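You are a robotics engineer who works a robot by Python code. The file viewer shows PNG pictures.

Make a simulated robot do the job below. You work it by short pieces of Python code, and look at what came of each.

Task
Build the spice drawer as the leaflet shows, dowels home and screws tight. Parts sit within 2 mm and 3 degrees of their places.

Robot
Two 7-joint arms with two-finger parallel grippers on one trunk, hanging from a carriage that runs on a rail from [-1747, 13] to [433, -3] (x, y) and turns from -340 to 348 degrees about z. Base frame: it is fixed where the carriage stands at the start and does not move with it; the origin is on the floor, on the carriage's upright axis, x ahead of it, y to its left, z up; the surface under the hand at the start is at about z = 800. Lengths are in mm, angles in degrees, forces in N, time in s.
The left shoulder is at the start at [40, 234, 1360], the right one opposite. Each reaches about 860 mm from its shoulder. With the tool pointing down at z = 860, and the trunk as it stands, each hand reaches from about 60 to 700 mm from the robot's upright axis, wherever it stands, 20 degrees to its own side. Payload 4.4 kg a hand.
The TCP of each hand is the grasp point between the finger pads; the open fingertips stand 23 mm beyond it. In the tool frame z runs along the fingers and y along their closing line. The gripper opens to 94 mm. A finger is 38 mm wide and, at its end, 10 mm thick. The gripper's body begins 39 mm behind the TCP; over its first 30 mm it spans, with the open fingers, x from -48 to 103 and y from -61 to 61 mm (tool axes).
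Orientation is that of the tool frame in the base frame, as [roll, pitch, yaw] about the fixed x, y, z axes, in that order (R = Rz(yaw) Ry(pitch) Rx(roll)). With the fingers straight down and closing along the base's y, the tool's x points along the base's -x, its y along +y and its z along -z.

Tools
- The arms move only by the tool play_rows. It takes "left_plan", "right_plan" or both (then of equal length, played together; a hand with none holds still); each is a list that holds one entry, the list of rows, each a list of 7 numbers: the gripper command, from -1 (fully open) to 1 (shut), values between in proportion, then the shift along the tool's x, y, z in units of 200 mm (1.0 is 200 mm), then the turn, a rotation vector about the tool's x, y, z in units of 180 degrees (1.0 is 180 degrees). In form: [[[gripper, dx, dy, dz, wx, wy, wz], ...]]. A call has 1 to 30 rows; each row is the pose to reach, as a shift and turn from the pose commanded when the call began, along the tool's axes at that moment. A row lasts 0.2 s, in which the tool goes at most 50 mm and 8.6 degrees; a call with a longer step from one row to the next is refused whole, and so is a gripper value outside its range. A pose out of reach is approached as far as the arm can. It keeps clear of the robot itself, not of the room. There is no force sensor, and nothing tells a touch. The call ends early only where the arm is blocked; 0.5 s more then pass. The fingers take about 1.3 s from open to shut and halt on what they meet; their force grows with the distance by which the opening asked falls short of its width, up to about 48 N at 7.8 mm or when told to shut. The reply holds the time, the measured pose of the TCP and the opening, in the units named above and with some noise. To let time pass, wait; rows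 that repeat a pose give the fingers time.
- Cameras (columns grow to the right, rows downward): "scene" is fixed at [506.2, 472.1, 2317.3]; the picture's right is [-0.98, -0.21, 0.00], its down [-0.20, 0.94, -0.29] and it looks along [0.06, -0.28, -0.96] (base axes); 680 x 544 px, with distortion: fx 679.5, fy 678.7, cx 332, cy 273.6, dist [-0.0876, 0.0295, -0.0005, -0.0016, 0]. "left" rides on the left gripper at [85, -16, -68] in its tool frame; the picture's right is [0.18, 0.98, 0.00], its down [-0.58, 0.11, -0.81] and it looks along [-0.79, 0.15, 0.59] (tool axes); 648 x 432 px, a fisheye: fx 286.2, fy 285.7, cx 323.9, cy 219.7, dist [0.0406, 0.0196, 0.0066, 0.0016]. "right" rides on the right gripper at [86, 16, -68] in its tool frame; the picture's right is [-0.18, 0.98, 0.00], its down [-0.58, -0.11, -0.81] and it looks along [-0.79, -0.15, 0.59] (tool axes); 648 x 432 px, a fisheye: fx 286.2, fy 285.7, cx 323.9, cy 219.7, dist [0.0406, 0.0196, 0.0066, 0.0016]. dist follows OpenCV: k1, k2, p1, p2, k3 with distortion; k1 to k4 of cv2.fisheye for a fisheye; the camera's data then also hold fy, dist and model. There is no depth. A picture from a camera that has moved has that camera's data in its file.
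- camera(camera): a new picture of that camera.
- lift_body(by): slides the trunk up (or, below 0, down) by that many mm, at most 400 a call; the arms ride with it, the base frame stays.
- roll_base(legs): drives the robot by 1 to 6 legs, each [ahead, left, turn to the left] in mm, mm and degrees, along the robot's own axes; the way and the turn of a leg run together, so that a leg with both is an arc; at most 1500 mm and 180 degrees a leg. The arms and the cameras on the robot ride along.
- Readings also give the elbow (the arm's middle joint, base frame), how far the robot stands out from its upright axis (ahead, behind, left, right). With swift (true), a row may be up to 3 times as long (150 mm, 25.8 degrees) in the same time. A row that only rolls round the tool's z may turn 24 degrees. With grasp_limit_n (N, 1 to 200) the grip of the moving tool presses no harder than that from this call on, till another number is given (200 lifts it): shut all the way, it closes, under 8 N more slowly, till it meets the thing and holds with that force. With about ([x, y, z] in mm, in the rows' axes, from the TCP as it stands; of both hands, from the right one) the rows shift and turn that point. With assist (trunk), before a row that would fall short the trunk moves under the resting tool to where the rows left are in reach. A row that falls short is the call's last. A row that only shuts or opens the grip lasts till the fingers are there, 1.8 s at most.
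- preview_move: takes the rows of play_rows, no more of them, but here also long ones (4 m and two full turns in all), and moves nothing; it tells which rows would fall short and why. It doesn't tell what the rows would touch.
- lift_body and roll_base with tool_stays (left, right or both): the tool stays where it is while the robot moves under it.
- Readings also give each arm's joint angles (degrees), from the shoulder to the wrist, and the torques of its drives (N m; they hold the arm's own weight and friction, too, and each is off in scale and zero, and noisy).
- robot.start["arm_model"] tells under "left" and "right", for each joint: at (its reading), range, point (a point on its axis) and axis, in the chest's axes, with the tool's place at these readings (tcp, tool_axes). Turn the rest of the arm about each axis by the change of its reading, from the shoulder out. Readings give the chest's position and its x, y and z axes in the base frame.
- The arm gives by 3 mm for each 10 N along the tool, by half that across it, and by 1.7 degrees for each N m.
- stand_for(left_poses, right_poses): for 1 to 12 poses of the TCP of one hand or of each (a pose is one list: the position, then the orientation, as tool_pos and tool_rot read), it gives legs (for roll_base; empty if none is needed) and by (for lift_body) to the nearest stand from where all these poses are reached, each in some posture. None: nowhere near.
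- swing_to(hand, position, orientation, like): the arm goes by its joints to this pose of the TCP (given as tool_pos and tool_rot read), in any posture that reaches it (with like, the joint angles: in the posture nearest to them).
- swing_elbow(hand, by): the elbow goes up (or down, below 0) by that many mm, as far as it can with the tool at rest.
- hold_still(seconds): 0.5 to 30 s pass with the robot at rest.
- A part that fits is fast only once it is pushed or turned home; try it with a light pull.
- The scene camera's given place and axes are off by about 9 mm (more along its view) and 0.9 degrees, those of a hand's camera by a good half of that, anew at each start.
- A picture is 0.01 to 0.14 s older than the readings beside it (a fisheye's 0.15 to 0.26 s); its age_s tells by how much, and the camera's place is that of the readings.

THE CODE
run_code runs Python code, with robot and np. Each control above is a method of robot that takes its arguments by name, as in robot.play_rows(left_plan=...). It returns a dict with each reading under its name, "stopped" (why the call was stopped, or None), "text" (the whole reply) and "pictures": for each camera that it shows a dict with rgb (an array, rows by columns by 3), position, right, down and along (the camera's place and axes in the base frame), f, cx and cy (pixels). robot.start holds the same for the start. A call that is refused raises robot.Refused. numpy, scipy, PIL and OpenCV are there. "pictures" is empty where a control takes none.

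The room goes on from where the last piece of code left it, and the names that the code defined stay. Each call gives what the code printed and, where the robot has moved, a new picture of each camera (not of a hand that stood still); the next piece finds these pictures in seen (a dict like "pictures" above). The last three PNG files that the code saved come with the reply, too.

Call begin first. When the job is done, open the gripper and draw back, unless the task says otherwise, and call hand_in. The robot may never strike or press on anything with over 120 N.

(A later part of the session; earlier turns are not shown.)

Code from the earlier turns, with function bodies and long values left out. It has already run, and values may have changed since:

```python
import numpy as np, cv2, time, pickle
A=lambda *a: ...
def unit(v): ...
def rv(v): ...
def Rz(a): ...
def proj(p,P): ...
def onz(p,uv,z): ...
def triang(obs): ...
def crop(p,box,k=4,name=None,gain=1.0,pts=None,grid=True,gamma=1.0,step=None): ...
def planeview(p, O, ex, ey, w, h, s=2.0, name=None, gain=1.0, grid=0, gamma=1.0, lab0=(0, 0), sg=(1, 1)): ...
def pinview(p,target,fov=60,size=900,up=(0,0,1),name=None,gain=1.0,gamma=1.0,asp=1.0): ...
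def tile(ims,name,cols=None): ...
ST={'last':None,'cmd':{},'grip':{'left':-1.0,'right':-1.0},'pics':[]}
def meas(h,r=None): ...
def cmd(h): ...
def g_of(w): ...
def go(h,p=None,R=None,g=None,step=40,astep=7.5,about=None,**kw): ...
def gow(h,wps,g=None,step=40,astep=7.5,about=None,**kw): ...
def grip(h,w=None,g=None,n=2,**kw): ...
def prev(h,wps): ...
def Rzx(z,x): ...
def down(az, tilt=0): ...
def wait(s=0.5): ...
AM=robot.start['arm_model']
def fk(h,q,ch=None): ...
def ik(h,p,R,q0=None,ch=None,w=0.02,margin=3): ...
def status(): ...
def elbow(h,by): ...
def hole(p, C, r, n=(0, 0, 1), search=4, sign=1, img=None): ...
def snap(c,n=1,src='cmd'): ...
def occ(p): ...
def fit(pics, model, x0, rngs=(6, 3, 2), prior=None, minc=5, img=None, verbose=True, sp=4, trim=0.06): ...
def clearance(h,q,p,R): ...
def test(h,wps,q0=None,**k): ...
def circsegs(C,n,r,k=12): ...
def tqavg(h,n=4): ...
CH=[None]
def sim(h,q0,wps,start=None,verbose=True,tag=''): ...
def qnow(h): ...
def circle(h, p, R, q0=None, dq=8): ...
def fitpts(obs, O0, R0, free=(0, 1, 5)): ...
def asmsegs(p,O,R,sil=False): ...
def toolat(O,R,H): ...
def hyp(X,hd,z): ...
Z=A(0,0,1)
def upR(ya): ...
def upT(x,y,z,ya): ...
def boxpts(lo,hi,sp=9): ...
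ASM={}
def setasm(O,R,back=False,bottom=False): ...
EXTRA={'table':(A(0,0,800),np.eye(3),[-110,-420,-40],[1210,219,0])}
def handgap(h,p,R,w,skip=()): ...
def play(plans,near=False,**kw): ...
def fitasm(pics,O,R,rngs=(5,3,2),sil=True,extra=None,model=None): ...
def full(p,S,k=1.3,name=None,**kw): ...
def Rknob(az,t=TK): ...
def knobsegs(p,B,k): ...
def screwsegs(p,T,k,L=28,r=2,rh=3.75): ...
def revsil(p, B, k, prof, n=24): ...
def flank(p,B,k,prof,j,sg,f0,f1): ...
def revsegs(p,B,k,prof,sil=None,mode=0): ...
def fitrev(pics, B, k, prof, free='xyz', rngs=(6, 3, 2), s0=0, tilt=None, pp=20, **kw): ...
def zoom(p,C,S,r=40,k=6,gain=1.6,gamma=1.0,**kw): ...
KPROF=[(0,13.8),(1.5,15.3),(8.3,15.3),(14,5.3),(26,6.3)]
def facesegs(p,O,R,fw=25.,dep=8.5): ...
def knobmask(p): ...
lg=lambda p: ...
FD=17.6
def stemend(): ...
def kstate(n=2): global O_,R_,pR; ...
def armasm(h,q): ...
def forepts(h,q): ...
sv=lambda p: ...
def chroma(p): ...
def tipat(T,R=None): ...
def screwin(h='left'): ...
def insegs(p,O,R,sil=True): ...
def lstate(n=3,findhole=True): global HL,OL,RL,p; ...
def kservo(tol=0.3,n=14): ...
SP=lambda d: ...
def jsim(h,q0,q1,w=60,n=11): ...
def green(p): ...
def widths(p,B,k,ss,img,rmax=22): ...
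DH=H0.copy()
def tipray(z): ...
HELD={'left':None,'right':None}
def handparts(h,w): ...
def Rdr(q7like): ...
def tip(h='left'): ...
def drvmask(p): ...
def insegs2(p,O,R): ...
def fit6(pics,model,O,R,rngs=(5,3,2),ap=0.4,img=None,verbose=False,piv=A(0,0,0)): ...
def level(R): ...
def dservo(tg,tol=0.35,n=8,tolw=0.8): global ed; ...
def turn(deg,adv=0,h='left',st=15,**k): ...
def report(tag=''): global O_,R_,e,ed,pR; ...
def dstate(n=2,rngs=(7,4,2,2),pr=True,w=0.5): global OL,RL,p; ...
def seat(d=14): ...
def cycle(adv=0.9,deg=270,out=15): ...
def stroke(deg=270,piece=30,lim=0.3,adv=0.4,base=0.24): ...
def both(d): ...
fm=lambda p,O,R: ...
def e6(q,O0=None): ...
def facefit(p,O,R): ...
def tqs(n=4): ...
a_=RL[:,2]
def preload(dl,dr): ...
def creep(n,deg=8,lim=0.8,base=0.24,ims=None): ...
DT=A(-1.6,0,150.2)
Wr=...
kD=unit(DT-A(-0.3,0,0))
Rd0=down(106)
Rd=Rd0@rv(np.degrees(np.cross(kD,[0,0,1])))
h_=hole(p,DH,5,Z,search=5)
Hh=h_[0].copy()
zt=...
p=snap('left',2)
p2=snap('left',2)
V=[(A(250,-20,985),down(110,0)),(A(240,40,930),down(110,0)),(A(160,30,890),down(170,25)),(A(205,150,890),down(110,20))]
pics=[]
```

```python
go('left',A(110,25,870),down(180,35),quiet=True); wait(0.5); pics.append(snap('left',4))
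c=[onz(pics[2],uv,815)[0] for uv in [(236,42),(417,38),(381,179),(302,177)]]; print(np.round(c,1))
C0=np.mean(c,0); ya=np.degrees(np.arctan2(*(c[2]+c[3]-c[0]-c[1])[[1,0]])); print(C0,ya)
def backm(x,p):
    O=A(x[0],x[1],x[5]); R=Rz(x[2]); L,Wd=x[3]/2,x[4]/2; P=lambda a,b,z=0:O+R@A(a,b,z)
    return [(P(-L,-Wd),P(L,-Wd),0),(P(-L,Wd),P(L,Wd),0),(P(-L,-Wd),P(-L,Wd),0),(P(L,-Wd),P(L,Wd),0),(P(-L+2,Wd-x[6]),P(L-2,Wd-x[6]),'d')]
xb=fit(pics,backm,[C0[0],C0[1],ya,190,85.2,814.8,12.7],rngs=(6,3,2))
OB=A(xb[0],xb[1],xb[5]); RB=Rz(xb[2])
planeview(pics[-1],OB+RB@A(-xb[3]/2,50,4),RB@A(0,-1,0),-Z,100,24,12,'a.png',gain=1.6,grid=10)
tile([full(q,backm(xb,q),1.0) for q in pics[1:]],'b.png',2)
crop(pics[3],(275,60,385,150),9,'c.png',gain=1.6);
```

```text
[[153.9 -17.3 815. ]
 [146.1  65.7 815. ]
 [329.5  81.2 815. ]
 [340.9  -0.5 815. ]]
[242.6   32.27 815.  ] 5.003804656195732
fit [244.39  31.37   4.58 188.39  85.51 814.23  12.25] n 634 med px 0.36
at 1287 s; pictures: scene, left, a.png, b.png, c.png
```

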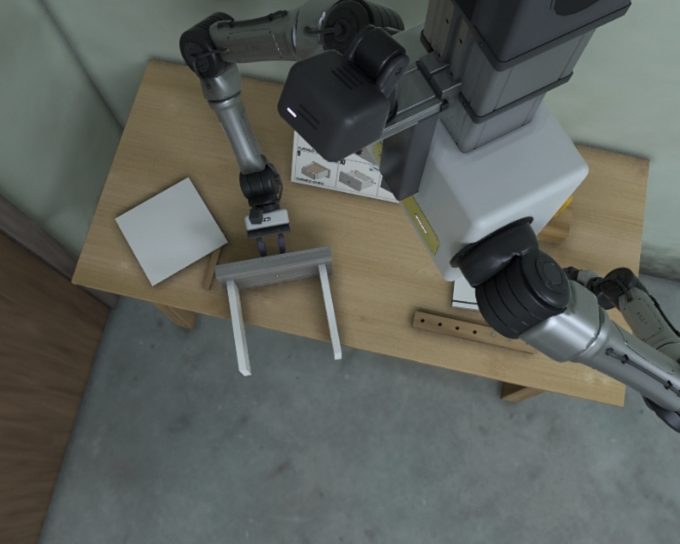

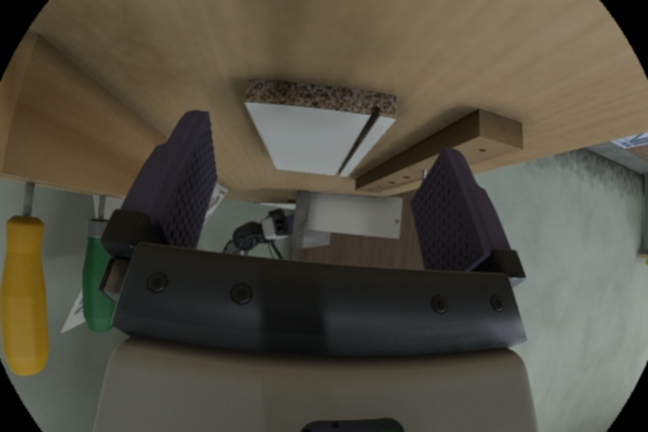

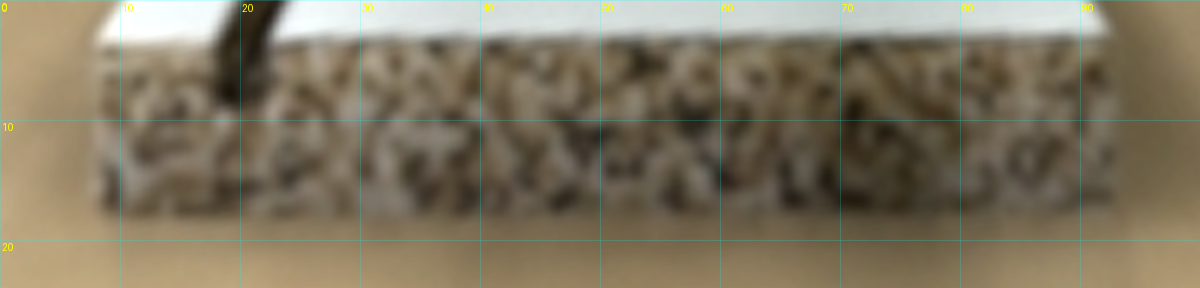

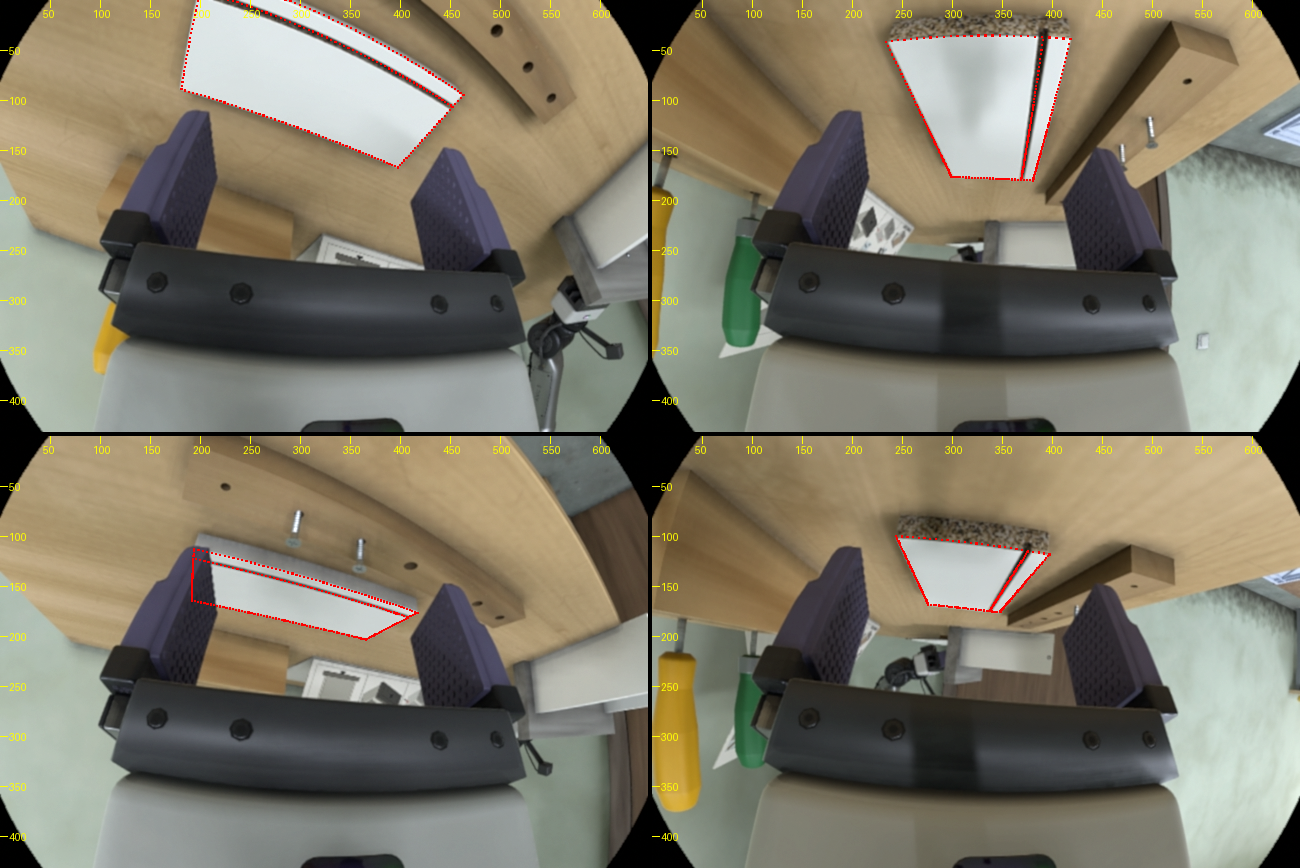

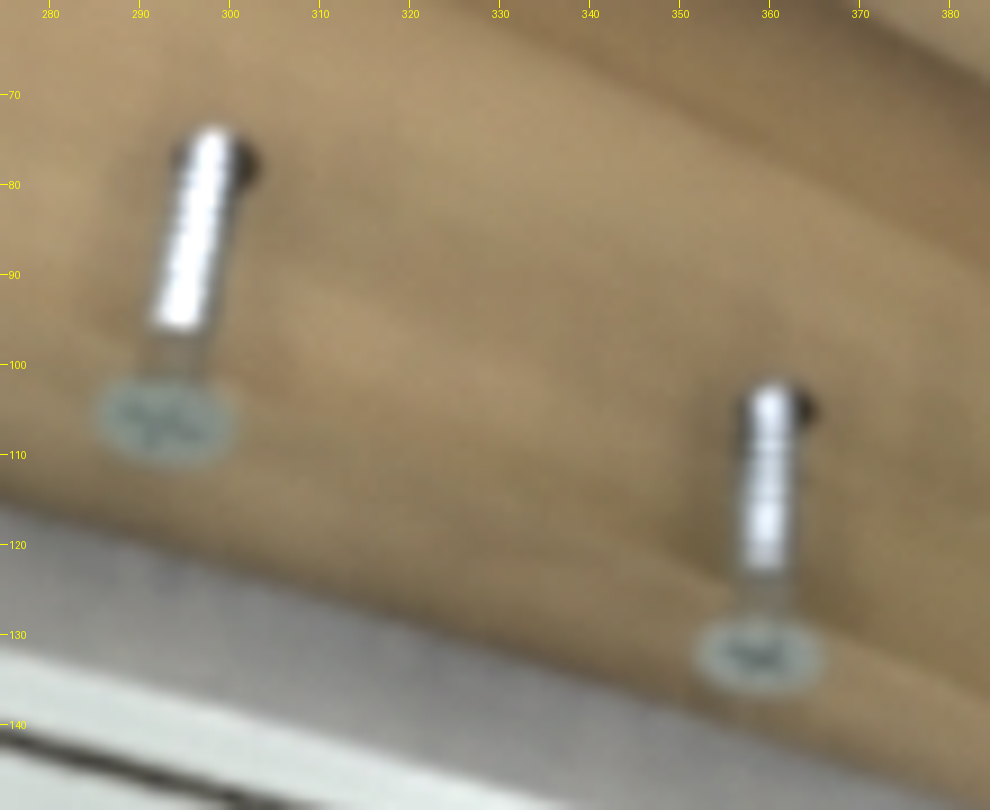

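```python
EXTRA['back']=(OB,RB,[-95,-43,-15],[95,43,0])
grip('right',70); 
go('right',cmd('right')[0]-a_*35,step=10,near=True); wait(0.5); pR=snap('right',4)
O_,R_=fit6([pR],fm,A(732,113,862.5),upR(112.6),(8,5,3,2),ap=1,verbose=True); print(O_,np.degrees(np.arctan2(R_[1,2],R_[0,2])))
Bk,kk=fitrev([pR],O_-R_[:,2]*(FD+26),R_[:,2],KPROF,pp=1.0,rngs=(4,3,2),img=lg); print('knob',R_.T@(Bk-O_))
zoom(pR,Bk,revsegs(pR,O_-R_[:,2]*(FD+26),R_[:,2],KPROF),(70,55),8,gain=3).save('a.png')
OD,RD=O_.copy(),level(R_); a_=RD[:,2]; u_=RD[:,0]
_setasm0=setasm
def setasm(O,R,**k): _setasm0(O,R,**k); ASM['knob']=(O,R,[-15.5,-15.5,-44],[15.5,15.5,-17])
setasm(OD,RD)
W=[(A(120,120,930),down(160,20)),(A(200,280,930),down(150,15)),(A(400,380,960),down(150,10))]
sim('left',qnow('left'),W); prev('left',W)
for az in (113,60,180):
    print(az); sim('right',qnow('right'),[(cmd('right')[0]+A(30,10,90),None),(A(900,60,990),Rzx(a_-Z*1.5,Rz(az)@A(1,0,0)+Z*0.5)),(A(1010,38,1000),down(az,0))])
```

```text
right t=1289.0 pos [755.1  61.3 867.5] err [ 2.54 -0.55  1.87] rerr [ 0.15 -0.14 -0.14] open 69.7 q [45, 45, -124, 92, -123, -35, -17] 
right t=1290.3 pos [765.8  28.4 866.5] err [-0.14 -1.11  0.87] rerr [ 0.17 -0.17 -0.23] open 69.7 q [46, 48, -126, 91, -126, -38, -15] 
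fit [ 1.18 -1.9   0.21  0.14  0.24  0.33] n 280 med px 0.12
[733.18 111.1  862.71] 112.93069777358905
fit [-1.59  1.3  -1.22 -0.    0.  ] n 91 med px 0.24
knob [  0.95  -1.23 -41.79]
 left [120. 120. 930.] q [-51, 67, -70, 119, -64, -43, 65] elb [   0.  380. 1293.] clr 83 cam/table e 0 mg 12
 left [200. 280. 930.] q [-32, 84, -66, 128, -24, -31, 37] elb [  57.  472. 1344.] clr 147 cam/table e 0 mg 16
 left [400. 380. 960.] q [2, 73, -58, 131, 38, -56, -8] elb [ 105.  488. 1277.] clr 171 body/table e 0 mg 11
every row is in reach
113
 right [796.  40. 956.] q [58, 57, -128, 106, -127, -30, -11] elb [ 939. -277. 1273.] clr 61 elbow/wall e 0 mg 19
 right [900.  60. 990.] q [75, 59, -122, 110, -100, 20, -26] elb [ 960. -271. 1336.] clr 57 elbow/wall e 0 mg 13
 right [1010.   38. 1000.] q [86, 51, -127, 97, -99, 51, -23] elb [ 979. -210. 1373.] clr 82 elbow/wall e 0 mg 20
60
 right [796.  40. 956.] q [58, 57, -128, 106, -127, -30, -11] elb [ 939. -277. 1273.] clr 61 elbow/wall e 0 mg 19
 right [900.  60. 990.] q [71, 61, -116, 110, -100, 22, 18] elb [ 955. -280. 1326.] clr 40 elbow/wall e 0 mg 20
 right [1010.   38. 1000.] q [82, 53, -120, 97, -102, 54, 29] elb [ 975. -222. 1357.] clr 71 elbow/wall e 0 mg 27
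180
 right [796.  40. 956.] q [58, 57, -128, 106, -127, -30, -11] elb [ 939. -277. 1273.] clr 61 elbow/wall e 0 mg 19
 right [900.  60. 990.] q [91, 50, -146, 110, -109, 5, -65] elb [ 980. -213. 1387.] clr 68 elbow/wall e 1 mg 1
 right [1010.   38. 1000.] q [97, 43, -146, 97, -91, 38, -88] elb [ 984. -163. 1418.] clr 137 elbow/wall e 0 mg 1
at 1291 s; pictures: scene, right, a.png
```

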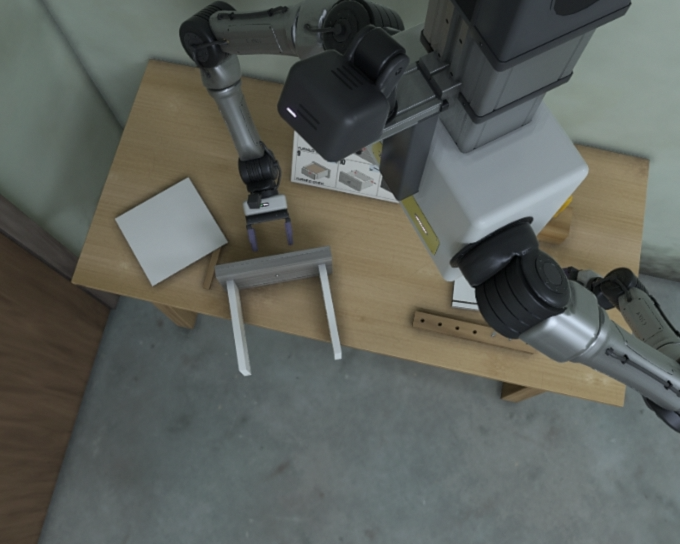

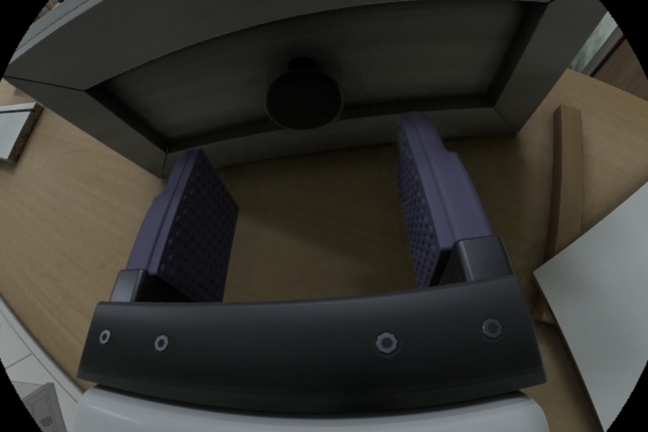

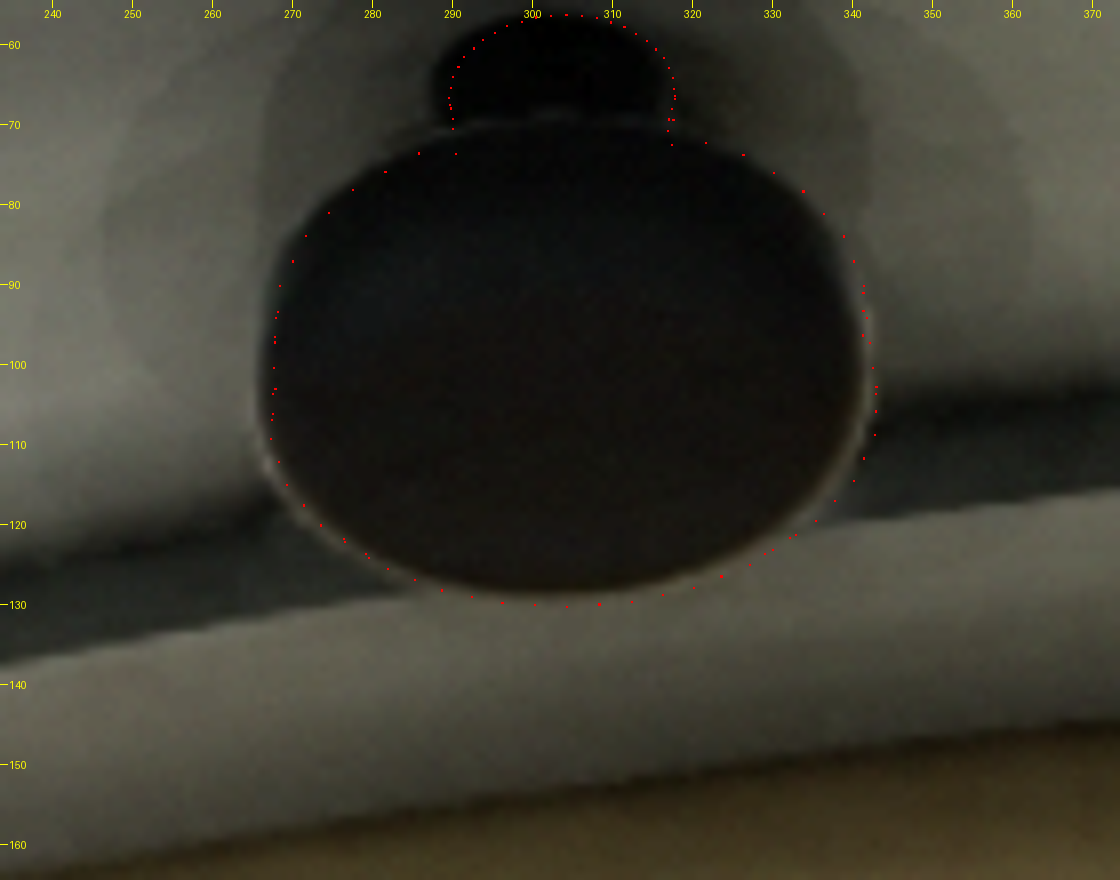

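```python
gow('left',W,quiet=True); print(qnow('left').round())
gow('right',[(cmd('right')[0]+A(30,15,90),None),(A(900,70,990),Rzx(a_-Z*1.5,Rz(100)@A(1,0,0)+Z*0.5))],g=g_of(94),step=25,astep=6); print(ST['last']['right_elbow'])
pics=[]
for T,R in [(A(1010,110,960),down(90,0)),(A(1070,90,950),down(40,0)),(A(950,90,950),down(135,0))]:
    go('right',T,R,quiet=True); wait(0.5); pics.append(snap('right',3)); print(qnow('right').round(),ST['last']['right_elbow'])
tile([crop(q,(0,0,648,432),1.2,gain=1.3) for q in pics],'a.png',2);
```

```text
[  2.  73. -56. 130.  39. -56. -10.]
right t=1297.3 pos [902.6  68.3 990.9] err [ 2.6 -1.7  0.9] rerr [ 0.08  0.06 -0.12] open 93.7 q [92, 50, -147, 110, -112, 5, 8] 
[985.3, -202.9, 1388.8]
[  85.   36. -134.   85.  -90.   42.   -0.] [980.2, -116.9, 1359.6]
[  78.   40. -122.   73.  -88.   49.   35.] [976.4, -139.6, 1327.7]
[  78.   42. -125.   97. -107.   50.  -31.] [974.8, -155.8, 1328.4]
at 1305 s; pictures: scene, right, left, a.png
```

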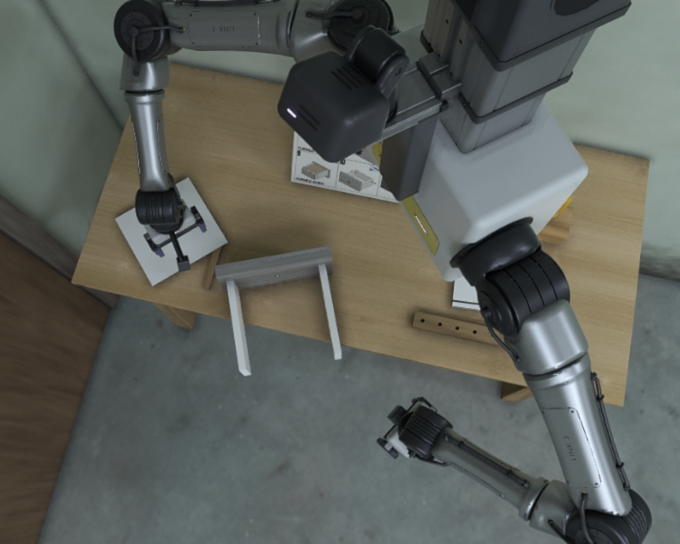

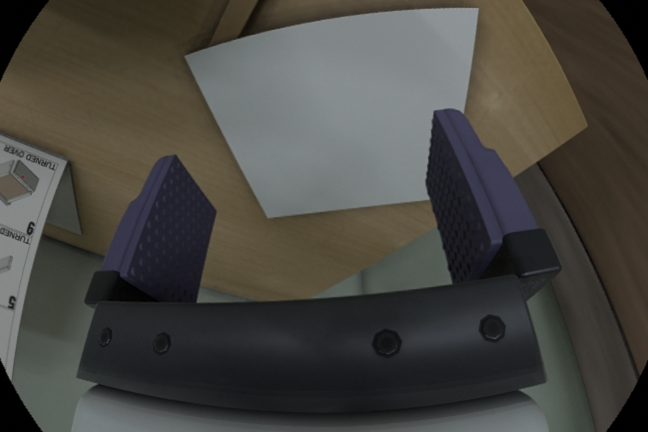

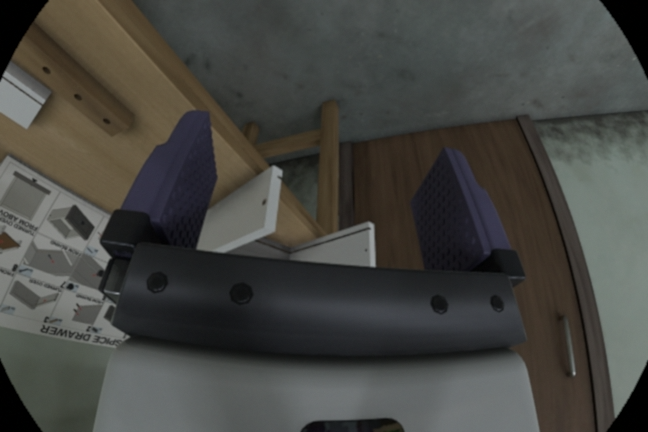

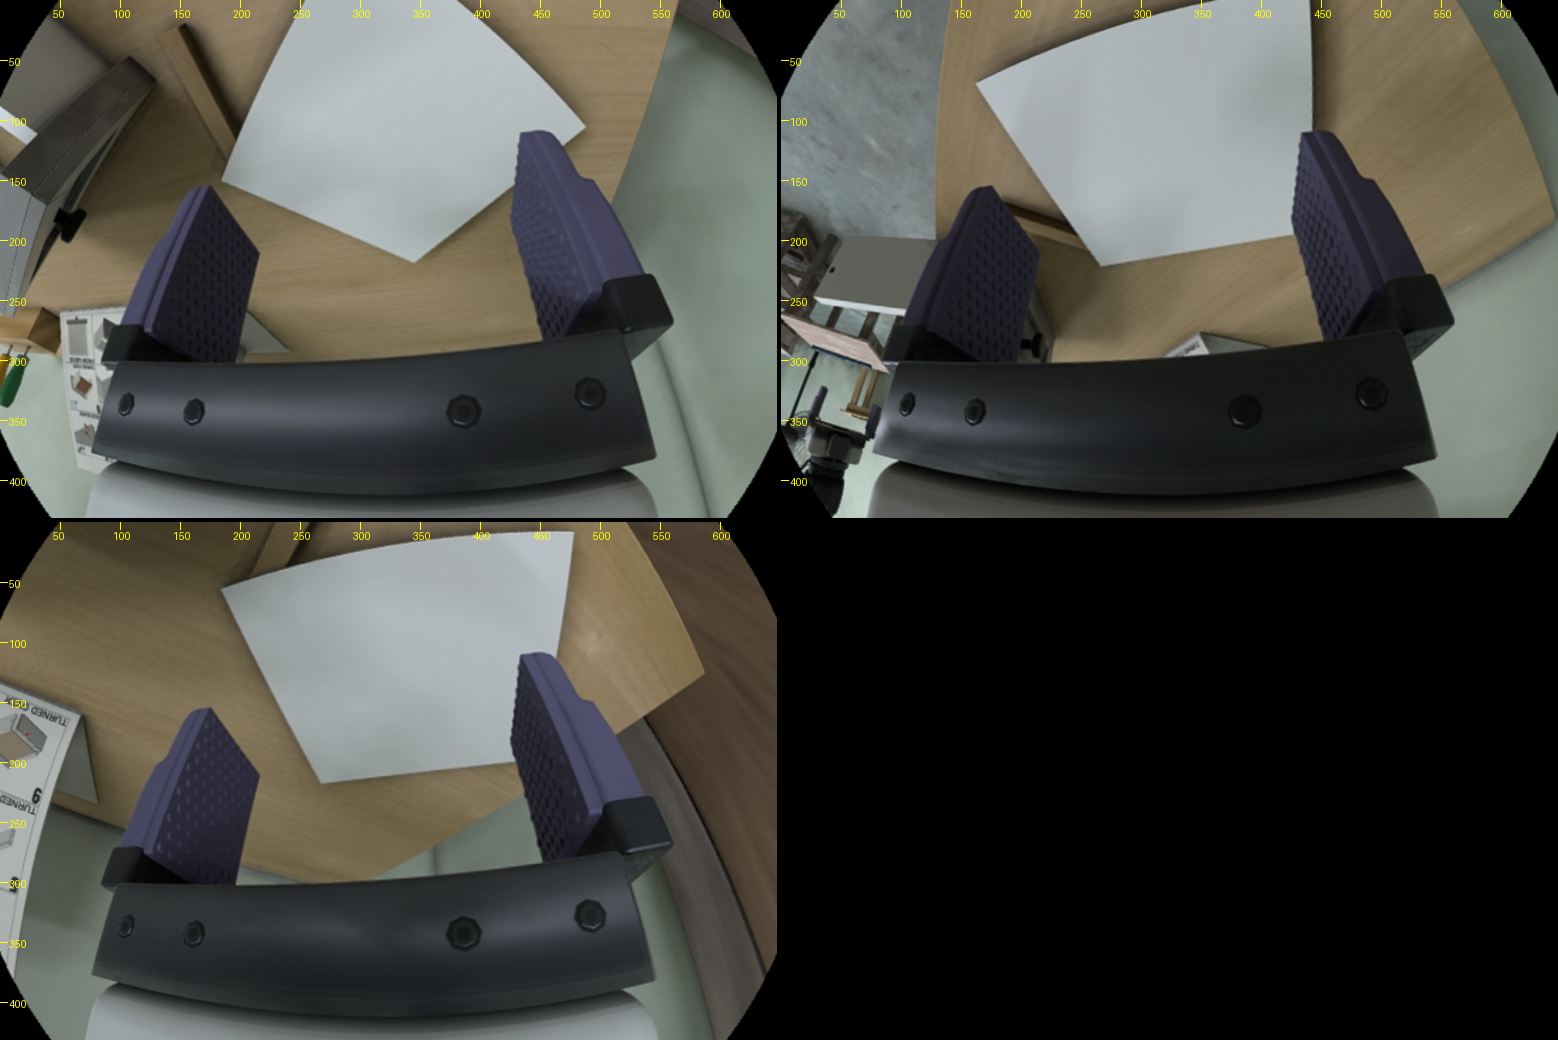

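```python
cW,_=triang([(pics[0],(185,150)),(pics[1],(266,221)),(pics[2],(184,56))]); print(cW,_)
cS,_=triang([(pics[0],(344,218)),(pics[2],(267,218))]); print(cS,_)
cN,_=triang([(pics[1],(162,69)),(pics[2],(478,8))]); print(cN,_)
cN=onz(pics[1],(162,69),810)[0]; cE=onz(pics[0],(488,105),803)[0]; print(cN,cE,onz(pics[2],(478,8),803))
def rmask(p):
    q=dict(p); m=occ(p).astype(np.uint8)
    cv2.fillPoly(m,[np.array([[80,300],[160,148],[182,148],[222,210],[205,305]],np.int32),np.array([[420,185],[428,103],[468,103],[565,260],[440,290]],np.int32)],1); q['occ']=m>0; return q
def panelsegs(O,R,L,Wd):
    P=lambda a,b:O+R@A(a*L/2,b*Wd/2,0)
    return [(P(-1,-1),P(1,-1),0),(P(1,-1),P(1,1),0),(P(1,1),P(-1,1),0),(P(-1,1),P(-1,-1),0)]
def ppose(x): return x[:3],rv(A(x[3],x[4],0))@Rz(x[5])
C0=(cW+cE)/2; d=cN-cW
xp=fit([rmask(q) for q in pics],lambda x,p:panelsegs(*ppose(x),x[6],x[7]),[*C0,0,3,np.degrees(np.arctan2(d[1],d[0])),200,200],rngs=(9,5,3,2),img=chroma)
OP,RP=ppose(xp); print([(OP+RP@A(a*xp[6]/2,b*xp[7]/2,0)).round(1) for a,b in ((-1,1),(1,1),(1,-1),(-1,-1))])
xp2=fit([rmask(q) for q in pics],lambda x,p:panelsegs(*ppose(x),x[6],x[7]),xp,rngs=(2,2))
tile([full(q,panelsegs(OP,RP,xp[6],xp[7]),1.2) for q in pics],'a.png',2);
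```

```text
[871.73  45.6  814.63] [[0.6, -0.2], [0.3, 0.8], [0.2, -1.2]]
[1006.17  -88.78  819.44] [[0.1, 0.6], [0.2, -0.6]]
[1014.93  185.9   814.26] [[0.4, 0.1], [0.4, -0.2]]
[1012.18  187.61  810.  ] [1157.1    38.32  803.  ] [[1020.87  187.32  803.  ]]
fit [1011.91   45.68  814.88   -0.36    0.63   44.15  201.78  197.99] n 433 med px 0.43
[array([870.6,  46.4, 816.4]), array([1015.3,  187. ,  813.9]), array([1153.2,   44.9,  813.3]), array([1008.5,  -95.6,  815.8])]
fit [1011.78   45.63  814.48   -0.19    0.42   44.28  200.96  196.55] n 431 med px 0.45
at 1305 s; pictures: a.png
```

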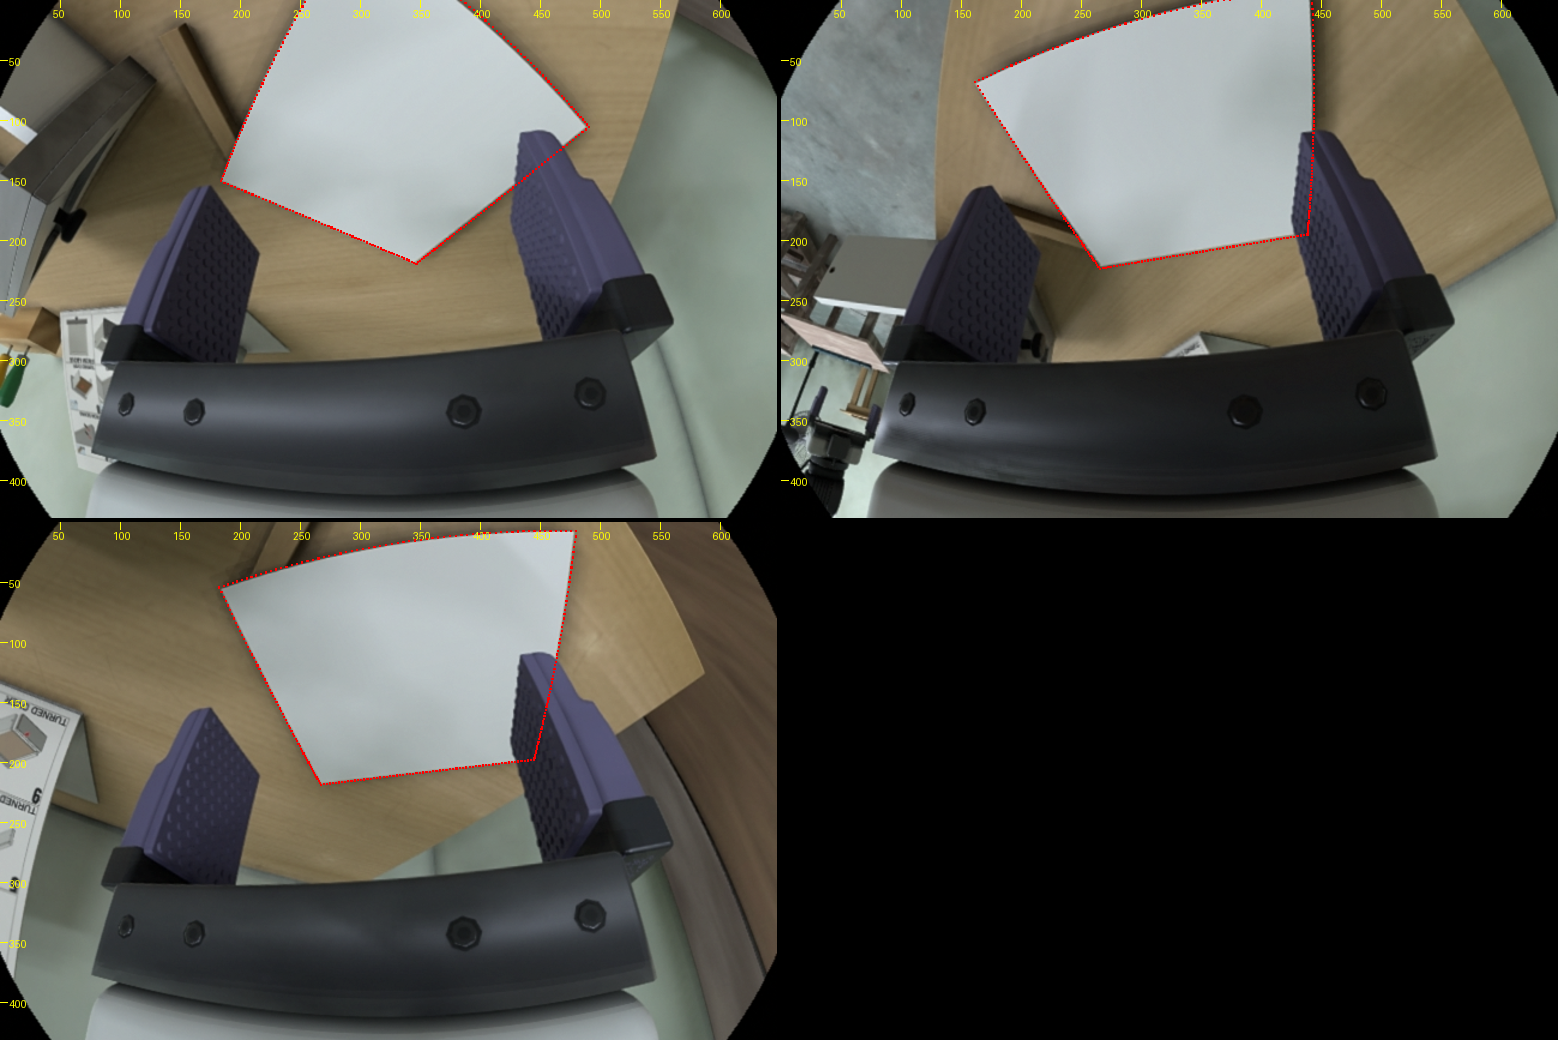

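```python
xp=xp2; OP,RP=A(1011.8,45.6,814.7),Rz(44.25); PL,PW=201.0,196.6
EXTRA['panel']=(OP,RP,[-PL/2,-PW/2,-15],[PL/2,PW/2,0]); EXTRA['batten']=(A(0,0,800),np.eye(3),[880,10,0],[912,172,13])
for T,R in [(A(1010,230,880),down(90,35)),(A(1010,230,870),down(90,25)),(A(1030,215,870),down(75,25))]:
    print(T); test('right',[(A(1000,200,950),down(100,10)),(T,R)])
```

```text
[1010.  230.  880.]
guard: right row 8/9 out of reach e=28.3 q=[  60.   -5. -121.   10.  -88.   80.  -27.]
[1010.  230.  870.]
guard: right row 7/8 out of reach e=15.4 q=[  59.   -4. -117.   10.  -86.   73.  -29.]
[1030.  215.  870.]
guard: right row 8/9 out of reach e=23.4 q=[  59.   -0. -114.   10.  -83.   74.  -20.]
at 1305 s; pictures: none, as the robot has not moved
```

```python
Rv=Rzx(Rz(290)@A(1,0,0),Rz(200)@A(1,0,0)); Tv=A(740,400,835)
W=[(A(560,420,930),Rzx(Rz(290)@A(1,0,-1),Rz(200)@A(1,0,0))),(A(700,410,880),Rv),(Tv,Rv)]
print(Rv[:,1]); q=sim('left',qnow('left'),W); prev('left',W); print(forepts('left',q),handgap('left',Tv,Rv,94)[0])
```

```text
[ 0. -0. -1.]
 left [560. 420. 930.] q [17, 49, -47, 92, 95, -68, -3] elb [ 221.  470. 1161.] clr 230 body/table e 0 mg 19
 left [700. 410. 880.] q [39, 9, -44, 10, 121, -103, -46] elb [ 485.  391. 1133.] clr 217 body/table e 13 mg 8
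 left [740. 400. 835.] q [38, 6, -45, 10, 120, -92, -46] elb [ 493.  376. 1128.] clr 202 cam/table e 48 mg 8
left hand would fall short: row 2, 3 (row 2: the arm is stretched; short by 18.0 mm and 5.0 degrees; the last pose is in reach with the trunk moved by -200.0 mm; with assist the robot looks for a place from which the rows are in reach)
(162, 'sideA') (40.6, 'finger', 'sideA')
at 1305 s; pictures: scene
```

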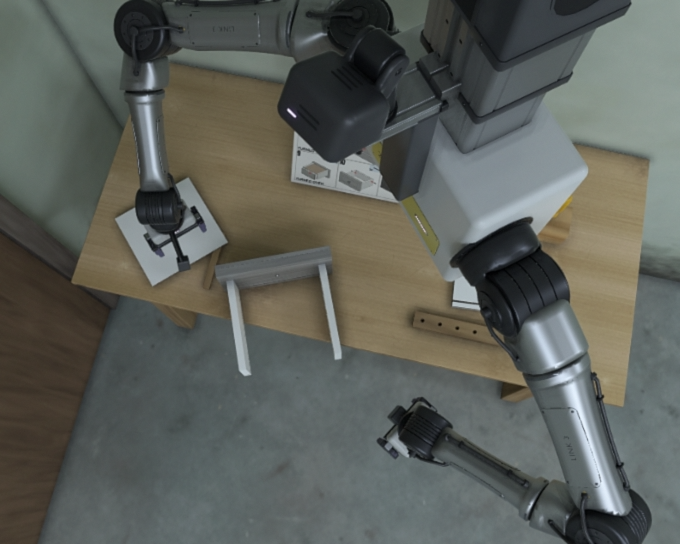

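```python
c=[]
for q in ST['pics']:
    if q['cam']=='scene' or 'cmd' not in q: continue
    d=OP-q['position']; uv=proj(q,OP)[0]
    if 20<uv[0]<630 and 10<uv[1]<250 and d@q['along']>0: c.append((round(np.degrees(np.arcsin(-d[2]/np.linalg.norm(d))),1),round(np.linalg.norm(d)),q['id'],uv.round().tolist(),q['position'].round().tolist()))
c.sort(); print(c[:14])
sel=[];seen_=[]
for o in c:
    if all(np.linalg.norm(A(o[4])-A(s))>40 for s in seen_): sel.append(o[2]); seen_.append(o[4])
    if len(sel)==6: break
tile([pinview(ST['pics'][i],OP,45,700,gain=1.7,asp=0.4) for i in sel],'a.png',2); print(sel)
```

```text
[(np.float64(-4.2), 457, 401, [501.0, 30.0], [633.0, 300.0, 781.0]), (np.float64(-4.2), 465, 400, [497.0, 28.0], [629.0, 309.0, 781.0]), (np.float64(-4.1), 470, 399, [496.0, 26.0], [627.0, 313.0, 781.0]), (np.float64(-4.0), 457, 397, [501.0, 28.0], [633.0, 301.0, 783.0]), (np.float64(1.3), 554, 170, [289.0, 214.0], [576.0, 387.0, 827.0]), (np.float64(1.4), 513, 171, [286.0, 245.0], [576.0, 317.0, 827.0]), (np.float64(1.4), 513, 172, [286.0, 245.0], [576.0, 317.0, 827.0]), (np.float64(1.7), 478, 156, [607.0, 194.0], [644.0, 350.0, 829.0]), (np.float64(1.7), 489, 114, [343.0, 138.0], [589.0, 290.0, 829.0]), (np.float64(1.7), 491, 118, [345.0, 138.0], [585.0, 288.0, 830.0]), (np.float64(1.7), 491, 119, [345.0, 138.0], [585.0, 288.0, 830.0]), (np.float64(1.7), 491, 120, [345.0, 138.0], [585.0, 288.0, 830.0]), (np.float64(1.7), 491, 121, [345.0, 138.0], [585.0, 288.0, 830.0]), (np.float64(1.7), 491, 122, [345.0, 138.0], [585.0, 288.0, 830.0])]
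[401, 170, 171, 156, 418, 157]
at 1305 s; pictures: a.png
```

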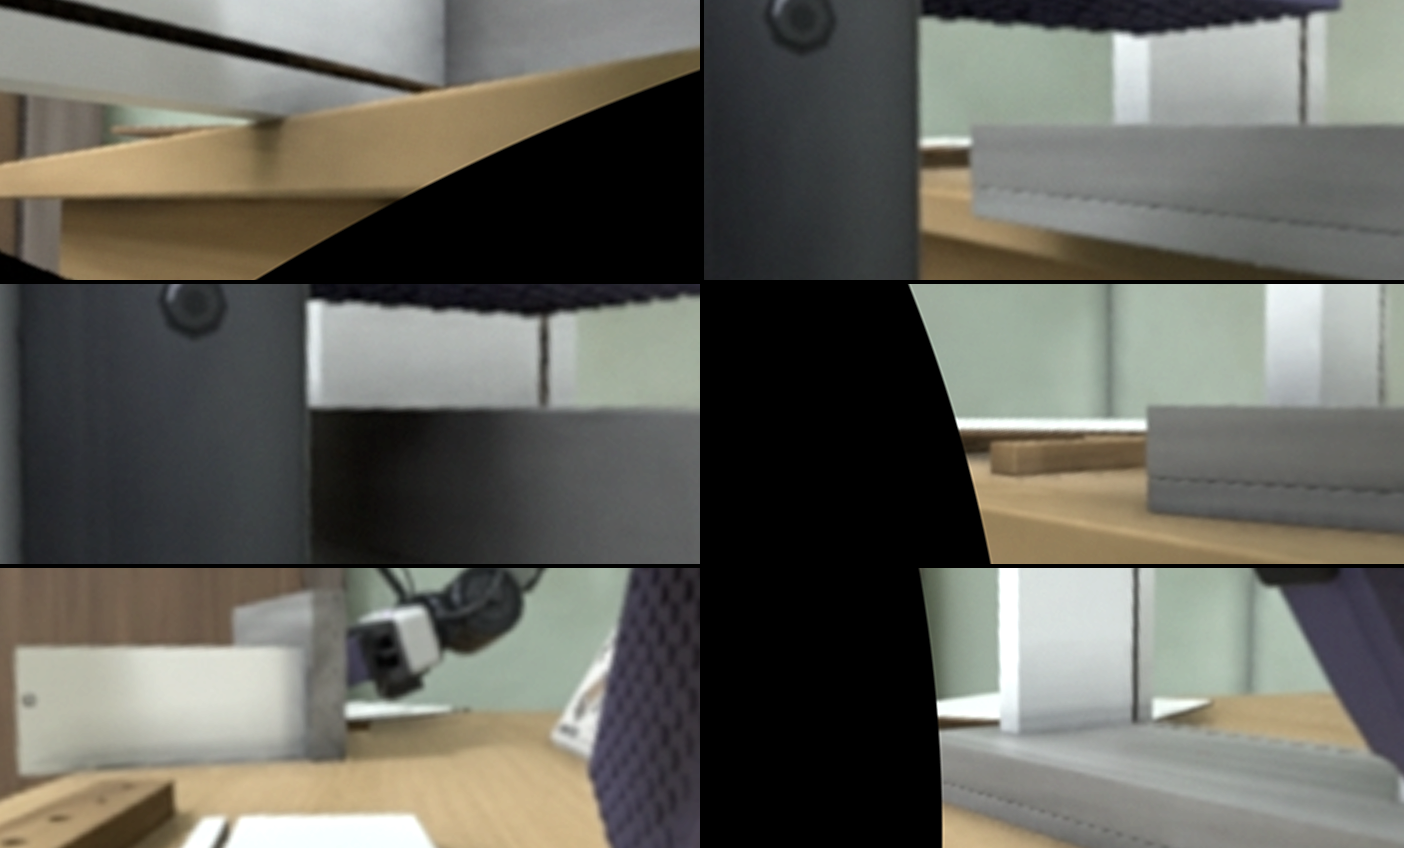

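```python
def hor(az,side): # level tool pointing to az; camera to its left (+1) or right (-1)
    return Rzx(Rz(az)@A(1,0,0),Rz(az+90*side)@A(1,0,0))
for hd,z in [(30,1230),(22,1250),(15,1280),(22,1200),(10,1300)]:
    hyp(431,hd,z); print('---',hd,z)
    for az in (315,335):
        T=A(1003,252,813.2); R=hor(az,1)
        for seed in (A(40,20,-70,40,130,-70,150),A(40,20,-70,40,-50,70,-30)):
            q,e=ik('left',T,R,seed,w=0.01,margin=4)
            if e<1.5: print(az,q.round().astype(int).tolist(),fk('left',q)[2][3].round(),'%.0f %s %s'%clearance('left',q,T,R),forepts('left',q),handgap('left',T,R,25,('panel',))[:2])
            else: print(az,'no',round(e))
CH[0]=None
```

```text
--- 30 1230
315 [45, -3, -51, 25, 146, -55, 147] [611. 321. 980.] 41 body table (-37, 'sideA') [(3.3, 'finger', 'table'), (26.6, 'palm', 'table')]
315 [45, -3, -51, 25, -34, 55, -33] [611. 321. 980.] 41 body table (-37, 'sideA') [(3.3, 'finger', 'table'), (26.6, 'palm', 'table')]
335 [32, 1, -42, 49, 143, -28, 146] [549. 314. 926.] 24 body table (-48, 'sideA') [(6.0, 'palm', 'table'), (6.1, 'finger', 'table')]
335 [32, 1, -42, 49, -37, 28, -34] [549. 314. 926.] 24 body table (-48, 'sideA') [(6.0, 'palm', 'table'), (6.1, 'finger', 'table')]
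--- 22 1250
315 [38, 8, -47, 37, 147, -50, 148] [602. 346. 970.] 41 body table (-29, 'sideA') [(3.3, 'finger', 'table'), (26.6, 'palm', 'table')]
315 [38, 8, -47, 37, -33, 50, -32] [602. 346. 970.] 41 body table (-29, 'sideA') [(3.3, 'finger', 'table'), (26.6, 'palm', 'table')]
335 [27, 7, -35, 54, 144, -27, 144] [550. 323. 928.] 24 body table (-48, 'sideA') [(6.0, 'palm', 'table'), (6.1, 'finger', 'table')]
335 [27, 7, -35, 54, -36, 27, -36] [550. 323. 928.] 24 body table (-48, 'sideA') [(6.0, 'palm', 'table'), (6.1, 'finger', 'table')]
--- 15 1280
315 [34, 13, -43, 38, 150, -51, 144] [611. 351. 985.] 41 body table (-25, 'sideA') [(3.3, 'finger', 'table'), (26.6, 'palm', 'table')]
315 [34, 13, -43, 38, -30, 51, -36] [611. 351. 985.] 41 body table (-25, 'sideA') [(3.3, 'finger', 'table'), (26.6, 'palm', 'table')]
335 [22, 10, -28, 54, 147, -29, 139] [557. 321. 946.] 24 body table (-48, 'sideA') [(6.0, 'palm', 'table'), (6.1, 'finger', 'table')]
335 [22, 10, -28, 54, -33, 29, -41] [557. 321. 946.] 24 body table (-48, 'sideA') [(6.0, 'palm', 'table'), (6.1, 'finger', 'table')]
--- 22 1200
315 [37, 14, -49, 54, 145, -41, 158] [579. 380. 919.] 41 body table (-13, 'sideA') [(3.3, 'finger', 'table'), (26.6, 'palm', 'table')]
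315 [37, 14, -49, 54, -35, 41, -22] [579. 380. 919.] 41 body table (-13, 'sideA') [(3.3, 'finger', 'table'), (26.6, 'palm', 'table')]
335 [28, 12, -41, 67, 140, -18, 155] [538. 354. 883.] 24 body table (-48, 'sideA') [(6.0, 'palm', 'table'), (6.1, 'finger', 'table')]
335 [28, 12, -41, 67, -40, 18, -25] [538. 354. 883.] 24 body table (-48, 'sideA') [(6.0, 'palm', 'table'), (6.1, 'finger', 'table')]
--- 10 1300
315 [30, 16, -39, 39, 153, -51, 141] [618. 353. 997.] 41 body table (-21, 'sideA') [(3.3, 'finger', 'table'), (26.6, 'palm', 'table')]
315 [30, 16, -39, 39, -27, 51, -39] [618. 353. 997.] 41 body table (-21, 'sideA') [(3.3, 'finger', 'table'), (26.6, 'palm', 'table')]
335 [19, 11, -23, 54, 149, -31, 135] [564. 320. 959.] 24 body table (-48, 'sideA') [(6.0, 'palm', 'table'), (6.1, 'finger', 'table')]
335 [19, 12, -24, 54, -28, 31, -46] [564. 323. 960.] 24 body table (-48, 'sideA') [(6.0, 'palm', 'table'), (6.1, 'finger', 'table')]
at 1305 s; pictures: none, as the robot has not moved
```

```python
for hd,z in [(75,1300),(90,1300),(105,1300),(120,1300),(90,1230),(110,1230),(130,1250)]:
    hyp(431,hd,z); print('---',hd,z)
    for az in (300,315,335):
        T=A(1003,252,813.2); R=hor(az,1); out=[]
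        rs_=np.random.RandomState(0)
        for k in range(6):
            q,e=ik('right',T,R,A(40,10,-70,50,0,0,0)+A(25,15,40,10,100,80,90)*rs_.randn(7),w=0.01,margin=5)
            if e<1.5:
                lo,hi=A(AM['right']['range']).T; out.append((min(np.min(np.minimum(q-lo,hi-q)),forepts('right',q)[0]),q))
        if out: m,q=max(out,key=lambda o:o[0]); print(az,round(m),q.round().astype(int).tolist(),fk('right',q)[2][3].round(),'%.0f %s %s'%clearance('right',q,T,R),forepts('right',q))
        else: print(az,'no')
CH[0]=None
```

```text
--- 75 1300
300 3 [31, 4, 31, 32, 87, 110, 30] [764. 171. 994.] 51 body table (3, 'sideA')
315 5 [60, 25, -142, 49, 76, -109, -106] [ 877.  217. 1104.] 41 body table (65, 'sideA')
335 5 [62, 29, -142, 64, 56, -108, -101] [ 899.  208. 1117.] 24 body table (36, 'sideA')
--- 90 1300
300 5 [53, 43, -130, 53, 87, -110, -100] [ 905.  256. 1110.] 51 body table (105, 'sideA')
315 9 [57, 43, -138, 63, 79, -106, -95] [ 906.  266. 1124.] 41 body table (79, 'sideA')
335 5 [58, 44, -142, 75, 62, -106, -90] [ 912.  264. 1131.] 24 body table (37, 'sideA')
--- 105 1300
300 9 [37, 60, -113, 62, 86, -106, -95] [ 917.  289. 1123.] 51 body table (114, 'sideA')
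315 13 [44, 59, -126, 71, 78, -102, -89] [ 911.  305. 1134.] 41 body table (84, 'sideA')
335 12 [47, 58, -135, 81, 64, -101, -82] [ 906.  314. 1136.] 24 body table (37, 'sideA')
--- 120 1300
300 18 [7, 68, -90, 65, 89, -97, -94] [ 897.  333. 1134.] 51 body table (114, 'sideA')
315 23 [19, 68, -109, 73, 82, -92, -87] [ 885.  355. 1140.] 41 body table (83, 'sideA')
335 22 [23, 67, -118, 82, 66, -93, -77] [ 877.  362. 1137.] 24 body table (37, 'sideA')
--- 90 1230
300 -48 [13, 5, 40, 72, 87, 110, 6] [718. 144. 874.] -8 elbow table (-48, 'sideA')
315 -48 [2, 11, 24, 80, 100, 110, 4] [748.  76. 865.] -17 elbow table (-48, 'front')
335 -48 [-10, 23, 5, 90, 117, 110, 9] [817.   4. 887.] -5 fore table (-48, 'front')
--- 110 1230
300 6 [32, 76, -103, 80, 84, -109, -89] [ 953.  290. 1122.] 51 body table (123, 'sideA')
315 7 [38, 76, -112, 88, 73, -108, -86] [ 950.  296. 1127.] 41 body table (85, 'sideA')
335 9 [50, 73, -133, 97, 59, -106, -80] [ 939.  316. 1130.] 24 body table (37, 'sideA')
--- 130 1250
300 34 [2, 77, -102, 76, 103, -81, -93] [ 861.  405. 1134.] 51 body table (112, 'sideA')
315 32 [0, 77, -98, 84, 86, -83, -83] [ 863.  404. 1137.] 41 body table (83, 'sideA')
335 31 [11, 75, -114, 92, 68, -84, -70] [ 851.  414. 1127.] 24 body table (37, 'sideA')
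at 1305 s; pictures: none, as the robot has not moved
```

```python
def bestq(h,T,R,seeds):
    lo,hi=A(AM[h]['range']).T; out=[]
    for s in seeds:
        q,e=ik(h,T,R,s,w=0.01,margin=3)
        if e<1.5:
            for o in circle(h,T,R,q,dq=12): out.append((min(o[3],o[2][0] if o[2][1] in('upper','elbow','fore') else 99,forepts(h,o[0])[0]),o[0]))
            break
    return max(out,key=lambda o:o[0]) if out else None
SL=[A(20,25,-60,60,125,-85,-30),A(20,50,-60,70,125,-85,-30)]
for hd,z in [(40,1300),(40,1220),(20,1260),(60,1260)]:
    hyp(431,hd,z); print('---',hd,z)
    for off in (0,20):
        for w in (400,200):
            T=OD+a_*w; T[2]=812.7; R=hor(293+off,-1); b=bestq('left',T,R,SL)
            print(off,w,b and (round(b[0]),b[1].round().astype(int).tolist(),fk('left',b[1])[2][3].round()))
CH[0]=None
```

```text
--- 40 1300
0 400 (15, [33, 34, -63, 40, 147, -100, -41], array([ 337.,  464., 1033.]))
0 200 (34, [13, 23, -40, 69, 122, -81, -23], array([312., 364., 962.]))
20 400 (29, [13, 33, -28, 56, 133, -86, -29], array([267., 412., 992.]))
20 200 (41, [3, 23, -33, 79, 123, -63, -23], array([260., 331., 951.]))
--- 40 1220
0 400 (21, [25, 43, -46, 65, 142, -94, -25], array([270., 474., 966.]))
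0 200 (40, [13, 29, -40, 87, 124, -74, -10], array([281., 389., 896.]))
20 400 (32, [6, 35, -14, 76, 128, -83, -13], array([227., 399., 913.]))
20 200 (42, [2, 30, -34, 96, 122, -55, -10], array([232., 359., 889.]))
--- 20 1260
0 400 (20, [-9, 46, -11, 69, 138, -95, -31], array([289., 476., 995.]))
0 200 (40, [-11, 33, -16, 91, 124, -73, -19], array([294., 402., 940.]))
20 400 (27, [-20, 38, 6, 78, 137, -82, -26], array([242., 423., 974.]))
20 200 (44, [-21, 24, -5, 98, 120, -60, -18], array([249., 338., 929.]))
--- 60 1260
0 400 None
0 200 (31, [30, 11, -61, 60, 126, -84, -20], array([311., 344., 946.]))
20 400 (26, [35, 20, -51, 45, 134, -89, -26], array([272., 393., 976.]))
20 200 (38, [21, 17, -55, 74, 126, -63, -17], array([253., 318., 925.]))
at 1305 s; pictures: none, as the robot has not moved
```

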